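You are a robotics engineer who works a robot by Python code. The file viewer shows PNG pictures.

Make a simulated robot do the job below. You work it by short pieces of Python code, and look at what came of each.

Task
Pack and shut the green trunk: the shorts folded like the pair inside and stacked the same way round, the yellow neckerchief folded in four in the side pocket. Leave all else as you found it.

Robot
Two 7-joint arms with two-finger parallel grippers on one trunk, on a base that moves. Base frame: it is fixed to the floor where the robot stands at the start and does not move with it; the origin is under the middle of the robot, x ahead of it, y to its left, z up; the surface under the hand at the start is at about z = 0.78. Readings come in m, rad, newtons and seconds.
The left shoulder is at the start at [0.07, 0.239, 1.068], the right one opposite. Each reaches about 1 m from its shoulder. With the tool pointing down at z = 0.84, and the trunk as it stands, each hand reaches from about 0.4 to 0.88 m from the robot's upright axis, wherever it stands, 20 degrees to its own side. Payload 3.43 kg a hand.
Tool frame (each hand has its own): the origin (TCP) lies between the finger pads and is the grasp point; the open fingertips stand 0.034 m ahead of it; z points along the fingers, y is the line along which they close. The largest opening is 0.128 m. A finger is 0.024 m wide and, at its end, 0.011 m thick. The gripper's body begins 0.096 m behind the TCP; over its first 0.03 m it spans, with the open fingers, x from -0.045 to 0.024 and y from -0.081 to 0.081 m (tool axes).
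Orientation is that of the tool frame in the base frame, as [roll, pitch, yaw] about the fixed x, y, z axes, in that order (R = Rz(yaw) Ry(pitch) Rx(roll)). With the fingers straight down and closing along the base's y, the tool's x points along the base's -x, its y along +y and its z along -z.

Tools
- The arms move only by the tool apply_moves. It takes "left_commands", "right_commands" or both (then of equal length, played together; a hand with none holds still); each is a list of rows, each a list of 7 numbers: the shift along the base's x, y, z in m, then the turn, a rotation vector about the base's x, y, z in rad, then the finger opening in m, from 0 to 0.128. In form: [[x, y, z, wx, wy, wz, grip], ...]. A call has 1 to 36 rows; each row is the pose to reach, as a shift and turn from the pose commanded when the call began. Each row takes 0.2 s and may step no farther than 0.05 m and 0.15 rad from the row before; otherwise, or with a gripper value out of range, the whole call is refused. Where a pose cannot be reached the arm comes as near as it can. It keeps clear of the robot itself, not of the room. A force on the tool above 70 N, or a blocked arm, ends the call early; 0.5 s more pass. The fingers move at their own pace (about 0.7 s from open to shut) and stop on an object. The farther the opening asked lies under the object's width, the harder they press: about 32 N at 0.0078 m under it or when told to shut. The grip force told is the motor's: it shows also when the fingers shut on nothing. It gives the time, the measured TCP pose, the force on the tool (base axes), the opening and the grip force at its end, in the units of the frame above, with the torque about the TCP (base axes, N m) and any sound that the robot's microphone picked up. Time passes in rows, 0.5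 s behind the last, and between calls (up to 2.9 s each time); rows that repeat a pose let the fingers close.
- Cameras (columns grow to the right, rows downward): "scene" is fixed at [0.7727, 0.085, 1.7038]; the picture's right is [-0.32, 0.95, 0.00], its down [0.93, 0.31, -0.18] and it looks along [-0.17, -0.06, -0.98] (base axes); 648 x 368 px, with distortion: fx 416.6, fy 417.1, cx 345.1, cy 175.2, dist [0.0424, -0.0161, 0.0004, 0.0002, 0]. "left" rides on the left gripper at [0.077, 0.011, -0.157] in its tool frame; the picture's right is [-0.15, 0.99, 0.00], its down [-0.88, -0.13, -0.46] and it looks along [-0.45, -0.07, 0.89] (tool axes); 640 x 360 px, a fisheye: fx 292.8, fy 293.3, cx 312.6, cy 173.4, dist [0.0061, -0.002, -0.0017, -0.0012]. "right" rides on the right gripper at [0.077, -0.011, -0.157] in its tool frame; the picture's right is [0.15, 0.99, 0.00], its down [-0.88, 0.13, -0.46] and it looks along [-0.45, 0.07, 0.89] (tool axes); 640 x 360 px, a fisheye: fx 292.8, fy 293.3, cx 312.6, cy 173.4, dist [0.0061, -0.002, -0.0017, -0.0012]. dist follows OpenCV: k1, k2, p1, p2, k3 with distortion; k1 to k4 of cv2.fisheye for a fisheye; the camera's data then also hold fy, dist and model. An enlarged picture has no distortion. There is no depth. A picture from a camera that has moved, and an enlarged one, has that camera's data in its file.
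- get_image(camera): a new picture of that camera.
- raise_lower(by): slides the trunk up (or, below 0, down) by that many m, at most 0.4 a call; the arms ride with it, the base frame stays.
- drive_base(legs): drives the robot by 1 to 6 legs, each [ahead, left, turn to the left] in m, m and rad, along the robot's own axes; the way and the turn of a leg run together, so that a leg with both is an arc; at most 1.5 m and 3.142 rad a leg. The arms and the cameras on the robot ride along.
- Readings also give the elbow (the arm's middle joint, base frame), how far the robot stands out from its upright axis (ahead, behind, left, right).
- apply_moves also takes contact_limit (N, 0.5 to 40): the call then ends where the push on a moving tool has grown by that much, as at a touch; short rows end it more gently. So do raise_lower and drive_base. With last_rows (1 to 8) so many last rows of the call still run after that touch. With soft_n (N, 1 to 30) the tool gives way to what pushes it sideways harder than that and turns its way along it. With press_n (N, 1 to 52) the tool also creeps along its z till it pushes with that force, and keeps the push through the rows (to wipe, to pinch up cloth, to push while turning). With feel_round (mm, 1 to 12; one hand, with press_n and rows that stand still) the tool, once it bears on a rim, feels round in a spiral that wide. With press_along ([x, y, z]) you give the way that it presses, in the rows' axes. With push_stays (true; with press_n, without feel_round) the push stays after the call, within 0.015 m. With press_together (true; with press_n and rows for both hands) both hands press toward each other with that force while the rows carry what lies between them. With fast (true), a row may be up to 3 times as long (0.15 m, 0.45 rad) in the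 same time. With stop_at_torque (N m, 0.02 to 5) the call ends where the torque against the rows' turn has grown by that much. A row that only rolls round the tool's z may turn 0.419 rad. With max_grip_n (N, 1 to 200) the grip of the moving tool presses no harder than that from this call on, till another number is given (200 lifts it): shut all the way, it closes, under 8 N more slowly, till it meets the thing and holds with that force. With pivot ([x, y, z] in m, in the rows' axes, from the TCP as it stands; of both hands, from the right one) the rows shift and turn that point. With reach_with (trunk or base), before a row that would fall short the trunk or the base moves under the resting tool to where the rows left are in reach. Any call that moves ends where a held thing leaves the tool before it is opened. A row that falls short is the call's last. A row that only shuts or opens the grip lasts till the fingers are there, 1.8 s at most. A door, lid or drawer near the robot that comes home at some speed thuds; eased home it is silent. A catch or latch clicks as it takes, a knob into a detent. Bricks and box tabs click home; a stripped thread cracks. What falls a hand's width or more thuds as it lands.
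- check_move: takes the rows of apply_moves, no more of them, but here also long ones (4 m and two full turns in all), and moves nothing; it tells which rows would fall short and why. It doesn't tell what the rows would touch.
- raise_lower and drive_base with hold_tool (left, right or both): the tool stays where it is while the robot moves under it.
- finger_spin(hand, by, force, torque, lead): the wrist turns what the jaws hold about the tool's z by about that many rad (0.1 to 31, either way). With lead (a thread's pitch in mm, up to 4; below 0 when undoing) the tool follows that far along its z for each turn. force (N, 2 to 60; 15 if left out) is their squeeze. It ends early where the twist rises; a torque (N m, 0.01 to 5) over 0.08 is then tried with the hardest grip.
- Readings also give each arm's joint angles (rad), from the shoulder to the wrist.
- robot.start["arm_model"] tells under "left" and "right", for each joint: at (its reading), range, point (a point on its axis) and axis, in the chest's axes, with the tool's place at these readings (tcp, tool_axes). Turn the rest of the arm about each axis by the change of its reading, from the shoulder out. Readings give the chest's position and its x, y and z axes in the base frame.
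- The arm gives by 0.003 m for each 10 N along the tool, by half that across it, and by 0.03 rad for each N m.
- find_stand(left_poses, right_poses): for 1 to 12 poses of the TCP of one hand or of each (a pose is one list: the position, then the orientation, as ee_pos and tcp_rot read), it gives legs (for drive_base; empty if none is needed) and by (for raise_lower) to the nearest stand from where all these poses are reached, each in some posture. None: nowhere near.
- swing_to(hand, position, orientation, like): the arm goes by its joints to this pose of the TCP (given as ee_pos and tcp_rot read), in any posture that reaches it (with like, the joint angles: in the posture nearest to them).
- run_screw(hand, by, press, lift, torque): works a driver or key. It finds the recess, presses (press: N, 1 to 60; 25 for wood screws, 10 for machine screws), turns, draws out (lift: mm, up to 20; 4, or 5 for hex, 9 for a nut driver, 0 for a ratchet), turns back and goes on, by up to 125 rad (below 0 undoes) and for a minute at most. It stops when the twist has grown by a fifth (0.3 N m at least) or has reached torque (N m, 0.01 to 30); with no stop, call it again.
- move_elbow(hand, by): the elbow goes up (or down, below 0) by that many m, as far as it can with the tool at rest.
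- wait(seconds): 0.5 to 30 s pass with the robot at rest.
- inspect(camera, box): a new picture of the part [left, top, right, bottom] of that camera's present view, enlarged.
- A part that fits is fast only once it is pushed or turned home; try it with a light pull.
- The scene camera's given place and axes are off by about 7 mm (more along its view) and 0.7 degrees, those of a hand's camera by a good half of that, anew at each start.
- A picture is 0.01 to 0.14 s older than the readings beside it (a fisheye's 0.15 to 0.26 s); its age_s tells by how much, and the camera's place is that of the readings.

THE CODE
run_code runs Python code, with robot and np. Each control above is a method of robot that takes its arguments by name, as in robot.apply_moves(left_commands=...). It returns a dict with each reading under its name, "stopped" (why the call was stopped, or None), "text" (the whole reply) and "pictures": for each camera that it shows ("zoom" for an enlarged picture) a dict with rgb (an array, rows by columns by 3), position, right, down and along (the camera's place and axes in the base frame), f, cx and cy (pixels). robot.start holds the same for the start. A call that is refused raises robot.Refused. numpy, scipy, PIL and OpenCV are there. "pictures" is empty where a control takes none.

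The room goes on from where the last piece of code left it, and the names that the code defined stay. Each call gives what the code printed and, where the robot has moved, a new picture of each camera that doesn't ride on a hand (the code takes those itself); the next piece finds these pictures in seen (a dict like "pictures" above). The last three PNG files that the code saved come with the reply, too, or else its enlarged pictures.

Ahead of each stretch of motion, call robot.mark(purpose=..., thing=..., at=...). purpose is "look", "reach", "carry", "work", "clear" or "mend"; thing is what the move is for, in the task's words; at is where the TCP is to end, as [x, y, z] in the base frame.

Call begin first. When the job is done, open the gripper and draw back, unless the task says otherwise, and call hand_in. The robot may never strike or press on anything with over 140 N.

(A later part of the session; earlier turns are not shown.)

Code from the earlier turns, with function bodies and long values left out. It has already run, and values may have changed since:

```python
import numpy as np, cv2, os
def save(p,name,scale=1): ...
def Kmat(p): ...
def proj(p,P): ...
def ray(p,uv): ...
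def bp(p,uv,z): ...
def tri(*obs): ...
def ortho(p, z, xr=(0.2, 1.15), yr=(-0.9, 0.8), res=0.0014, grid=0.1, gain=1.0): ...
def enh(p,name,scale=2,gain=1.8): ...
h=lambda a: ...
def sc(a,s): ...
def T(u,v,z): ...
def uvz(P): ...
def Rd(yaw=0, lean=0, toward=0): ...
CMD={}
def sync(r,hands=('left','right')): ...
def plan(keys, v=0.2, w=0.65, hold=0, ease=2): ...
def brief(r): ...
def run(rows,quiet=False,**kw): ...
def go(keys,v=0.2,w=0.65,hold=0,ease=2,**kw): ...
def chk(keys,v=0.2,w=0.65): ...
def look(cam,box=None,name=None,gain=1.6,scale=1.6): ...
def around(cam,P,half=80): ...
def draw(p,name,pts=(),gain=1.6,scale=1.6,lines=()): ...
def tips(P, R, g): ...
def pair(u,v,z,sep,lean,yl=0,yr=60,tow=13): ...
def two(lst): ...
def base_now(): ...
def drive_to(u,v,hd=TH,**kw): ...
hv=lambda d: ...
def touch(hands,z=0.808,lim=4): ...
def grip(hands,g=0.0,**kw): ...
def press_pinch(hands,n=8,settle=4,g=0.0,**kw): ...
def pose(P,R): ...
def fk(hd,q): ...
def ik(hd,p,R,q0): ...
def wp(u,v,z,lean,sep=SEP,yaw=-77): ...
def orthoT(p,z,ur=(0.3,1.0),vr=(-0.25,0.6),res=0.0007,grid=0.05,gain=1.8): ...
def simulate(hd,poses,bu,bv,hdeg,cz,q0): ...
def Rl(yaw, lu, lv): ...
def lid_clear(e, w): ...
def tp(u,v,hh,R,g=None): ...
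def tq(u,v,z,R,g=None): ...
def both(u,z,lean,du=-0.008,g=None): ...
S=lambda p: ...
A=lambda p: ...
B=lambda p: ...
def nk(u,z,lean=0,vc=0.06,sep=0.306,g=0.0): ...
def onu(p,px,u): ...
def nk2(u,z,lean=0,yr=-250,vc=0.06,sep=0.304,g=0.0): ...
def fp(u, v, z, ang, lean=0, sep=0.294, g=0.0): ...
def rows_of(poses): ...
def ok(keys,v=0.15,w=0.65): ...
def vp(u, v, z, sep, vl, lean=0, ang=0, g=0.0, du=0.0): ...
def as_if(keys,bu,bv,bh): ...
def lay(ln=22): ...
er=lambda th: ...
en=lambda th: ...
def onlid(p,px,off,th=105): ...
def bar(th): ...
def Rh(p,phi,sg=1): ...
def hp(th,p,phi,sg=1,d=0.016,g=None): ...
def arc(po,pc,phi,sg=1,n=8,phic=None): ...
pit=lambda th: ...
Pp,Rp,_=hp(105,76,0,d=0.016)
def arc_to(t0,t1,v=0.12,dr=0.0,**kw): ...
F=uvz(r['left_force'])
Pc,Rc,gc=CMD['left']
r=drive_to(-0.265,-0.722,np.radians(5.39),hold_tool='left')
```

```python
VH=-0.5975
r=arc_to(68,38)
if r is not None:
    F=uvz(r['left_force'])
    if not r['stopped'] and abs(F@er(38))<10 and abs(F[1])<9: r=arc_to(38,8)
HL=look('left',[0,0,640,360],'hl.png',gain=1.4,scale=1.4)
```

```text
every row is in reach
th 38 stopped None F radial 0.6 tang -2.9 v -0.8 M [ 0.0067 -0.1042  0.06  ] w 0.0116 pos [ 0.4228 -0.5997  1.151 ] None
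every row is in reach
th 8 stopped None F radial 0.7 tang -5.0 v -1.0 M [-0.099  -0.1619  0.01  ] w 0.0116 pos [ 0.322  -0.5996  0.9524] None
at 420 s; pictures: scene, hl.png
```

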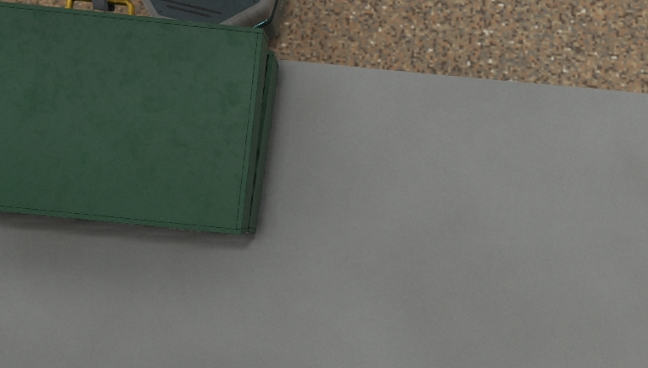

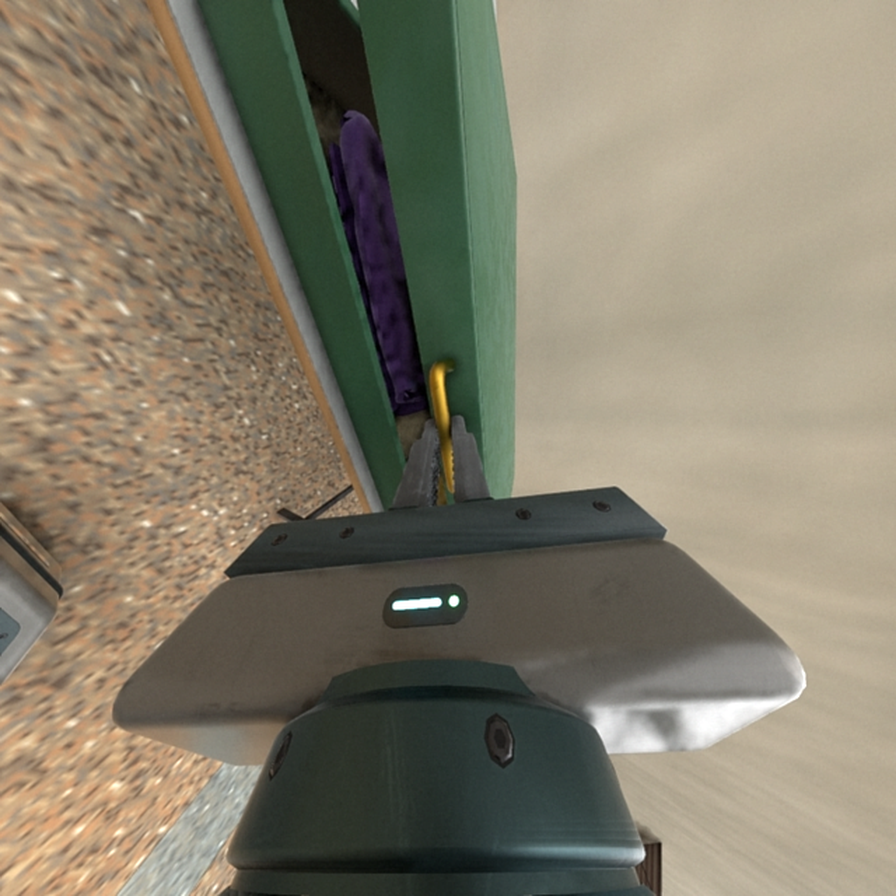

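```python
r=arc_to(8,-1.2,v=0.03,ease=0,contact_limit=10)
print(r['text'][:200]); print([l for l in r['text'].split('\n') if 'sound' in l or 'click' in l or 'thud' in l or 'heard' in l])
HL=look('left',[0,0,640,360],'hl.png',gain=1.4,scale=1.4)
```

```text
every row is in reach
th -1.2 stopped stopped in row 12 (left hand): the force on the tool changed by as much as was asked; the commanded pose now lies on the row's line, as far along as the tool got F radial -0.8 tang -2.4 v -1.3 M [ 0.0292 -0.1402  0.13  ] w 0.0116 pos [ 0.3134 -0.5996  0.891 ] None
time: 423.3
left_ee_pos: [0.4402, -0.5137, 0.891]
left_tcp_rot: [1.995, 0.003, 1.798]
left_force: [1.1, -1.1, -2.4]
left_moment: [0.06, -0.13, 0.13]
left_gripper_width: 0.0116
left_finger_force: 32.1

[]
at 423 s; pictures: scene, hl.png
```

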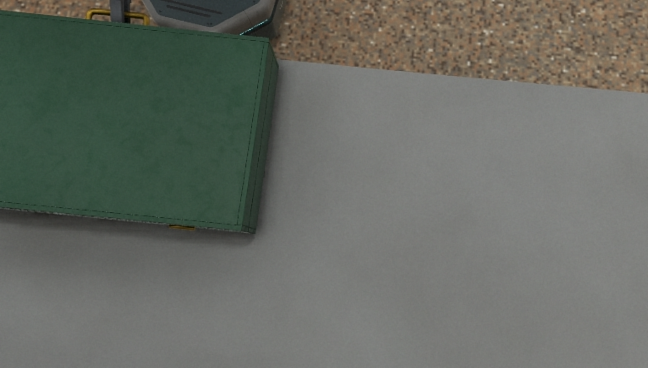

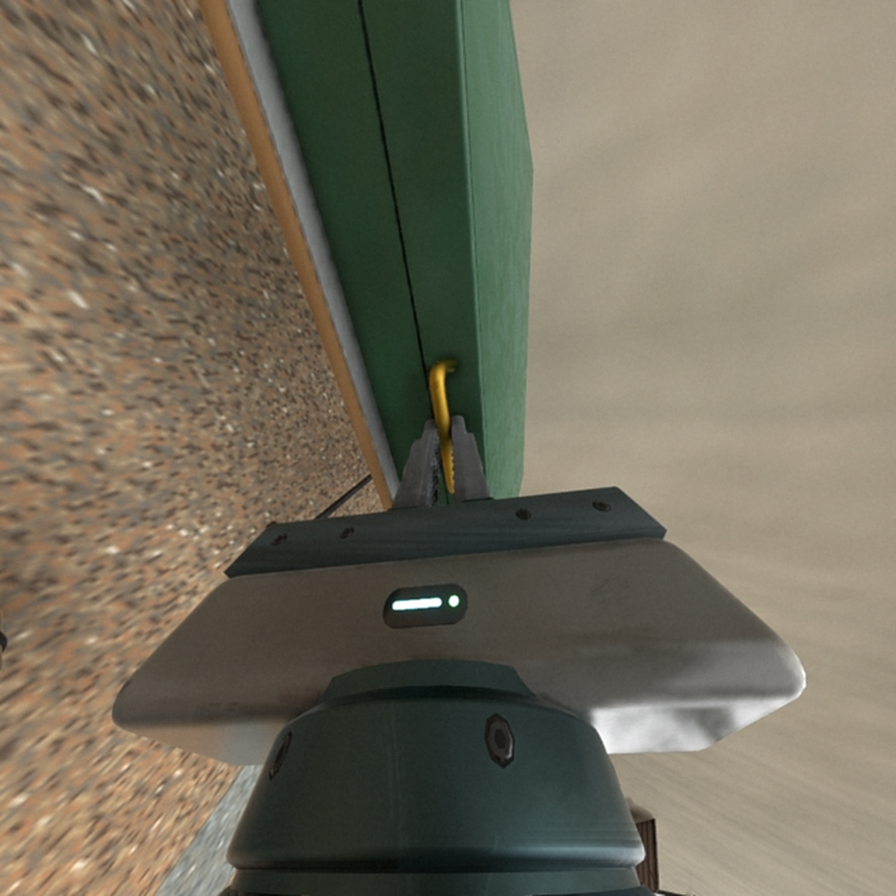

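```python
z1=look('scene',[230,30,300,245],'z1.png',gain=3.0,scale=2.4)
z2=look('scene',[250,30,290,75],'z2.png',gain=3.0,scale=1.5)
z3=look('left',[250,20,370,140],'z3.png',gain=1.8,scale=1.3)
```

```text
at 423 s; pictures: z1.png, z2.png, z3.png
```

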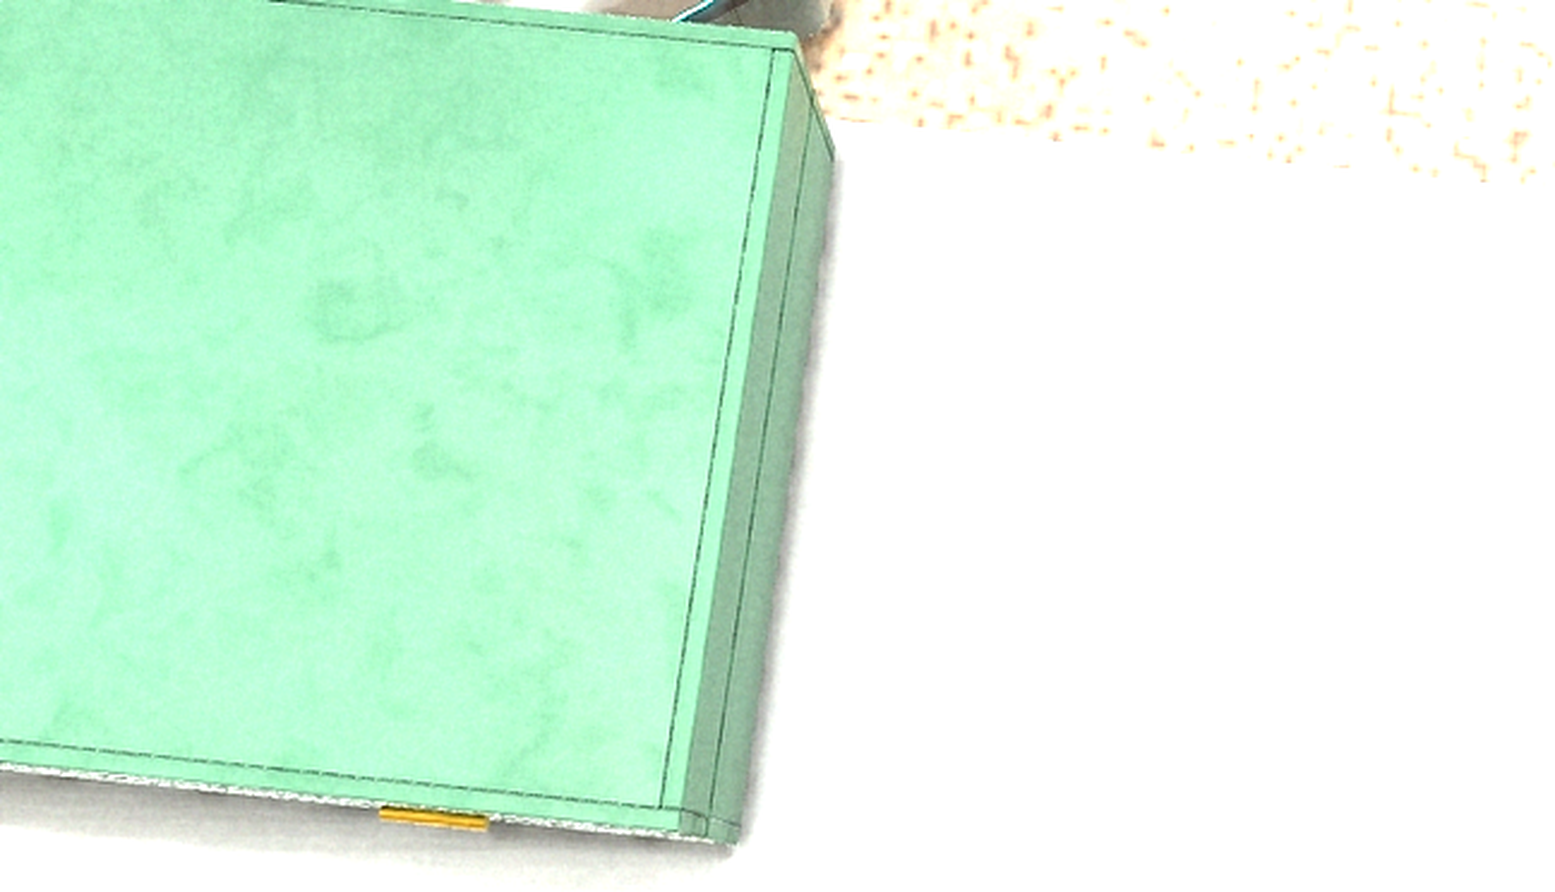

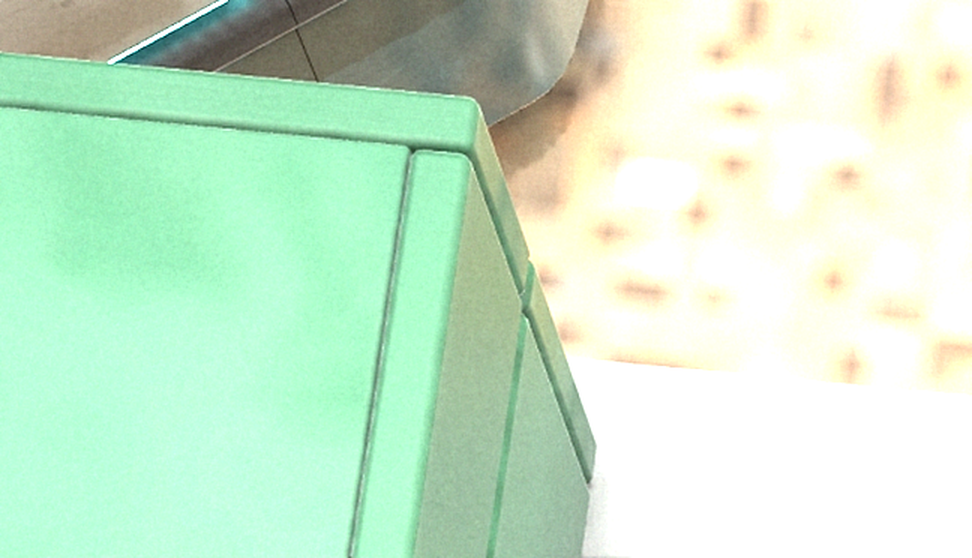

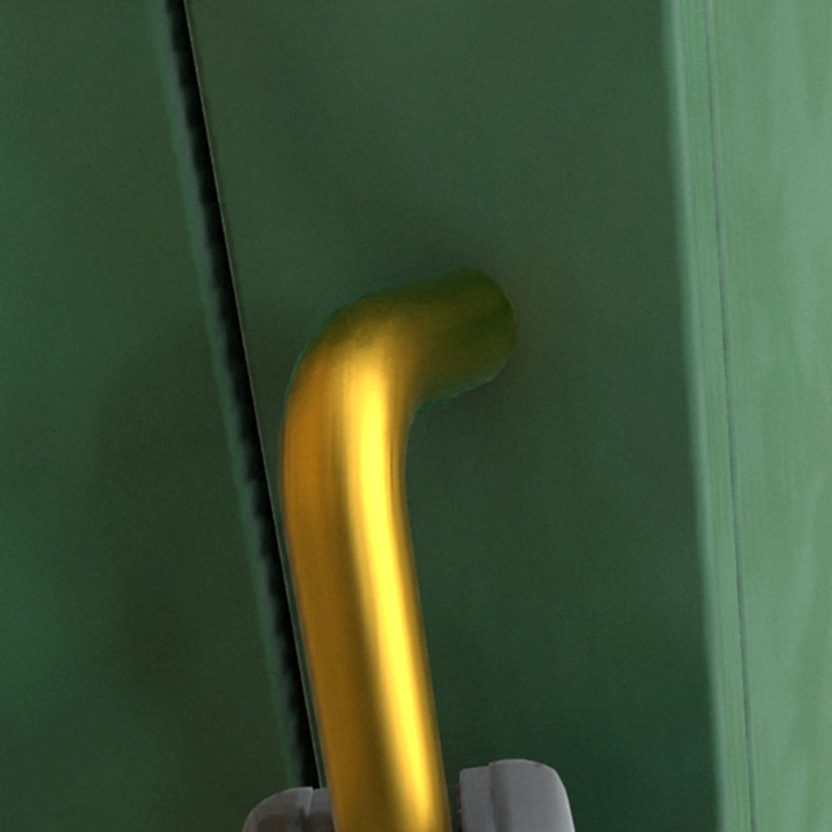

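```python
P,R,_=CMD['left']
Pe=T(0.24,-0.52,1.02)
k={'left':[(P-R.apply([0,0,0.045]),R,0.028),(T(0.245,-0.57,0.96),Rh(32,0),0.05),(T(0.24,-0.54,1.0),Rh(38,0),0.06)]}
if ok(k,v=0.12):
    robot.mark(purpose='clear',thing='green trunk',at=list(k['left'][-1][0]))
    grip(['left'],0.028,quiet=True)
    r=go(k,v=0.12)
    print([l for l in r['text'].split('\n') if 'sound' in l or 'click' in l or 'thud' in l or 'heard' in l])
    HL=look('left',[0,0,640,360],'hl.png',gain=1.4,scale=1.4)
    WR=look('right',[0,0,640,360],'wr.png',gain=1.4,scale=1.4)
```

```text
left hand would fall short: row 7, 8, 9 (row 7: joint 4 at its end (1 is at the shoulder); short by 0.016 m and 0.035 rad; the last pose is in reach with the trunk moved by 0.05 m; with reach_with the robot looks for a place from which the rows are in reach)
at 423 s; pictures: scene
```

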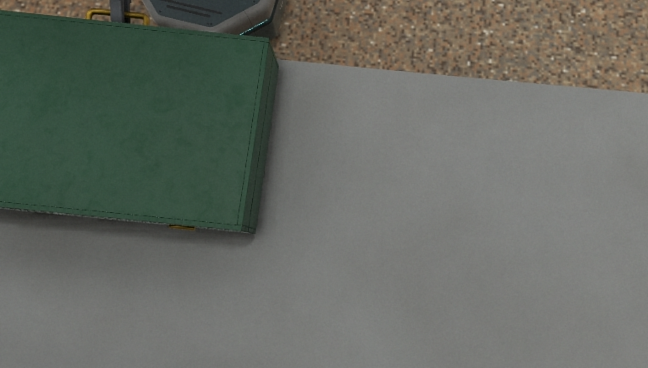

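```python
k={'left':[(P-R.apply([0,0,0.04]),R,0.028),(T(0.225,-0.60,0.905),Rh(30,0),0.05),(T(0.185,-0.60,0.885),Rh(36,0),0.06)]}
if ok(k,v=0.12):
    robot.mark(purpose='clear',thing='green trunk',at=list(k['left'][-1][0]))
    grip(['left'],0.028,quiet=True)
    r=go(k,v=0.12)
    print([l for l in r['text'].split('\n') if 'sound' in l or 'click' in l or 'thud' in l or 'heard' in l])
    HL=look('left',[0,0,640,360],'hl.png',gain=1.4,scale=1.4)
    WR=look('right',[0,0,640,360],'wr.png',gain=1.4,scale=1.4)
```

```text
every row is in reach
t=426.3 stopped=None
 left pos [ 0.315  -0.5423  0.8851] uvz [ 0.1849 -0.5993  0.8851] F [ 1.2 -0.4 -0.5] w 0.0592 ff 0.1
 right pos [ 0.4667 -1.0646  1.1999] uvz [ 0.2153 -1.1423  1.1999] F [ 0.8  0.2 -0.2] w 0.0286 ff 0.1
 left joints allow a turn about the tool's z of: [4.014, -4.363]
[]
at 426 s; pictures: scene, hl.png, wr.png
```

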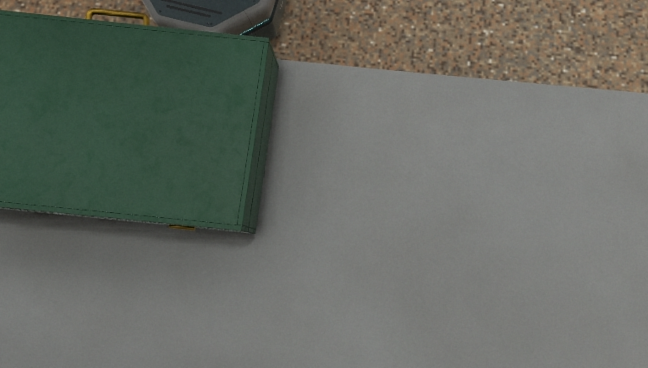

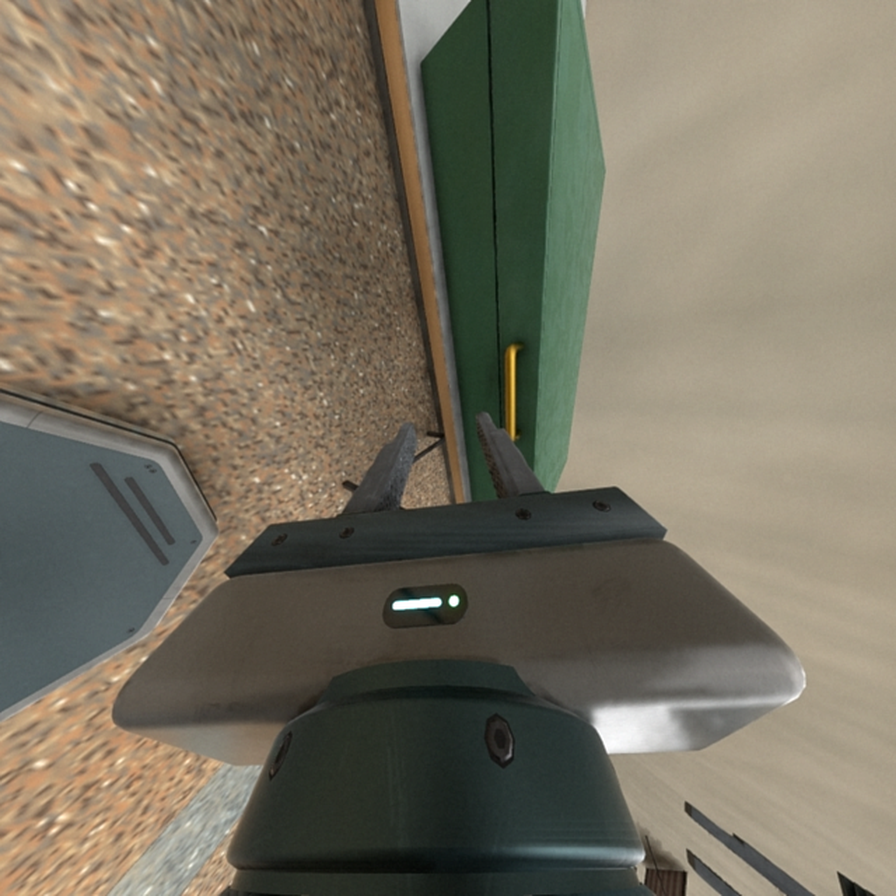

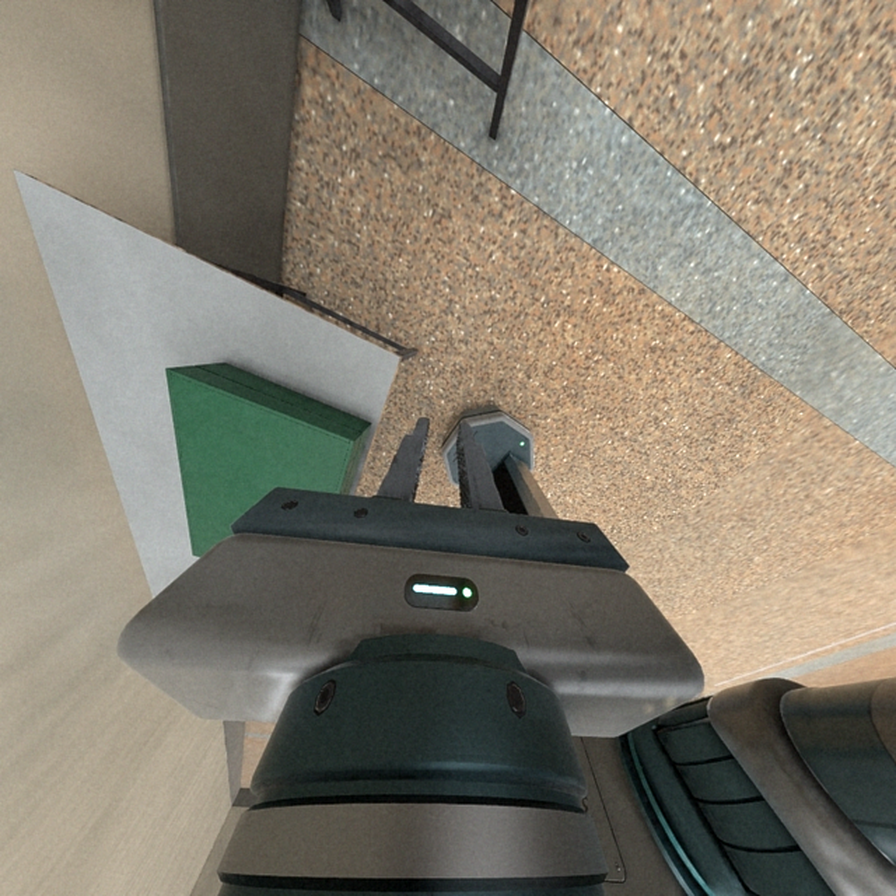

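Request:
hand_in()

```text
Handed in.
```

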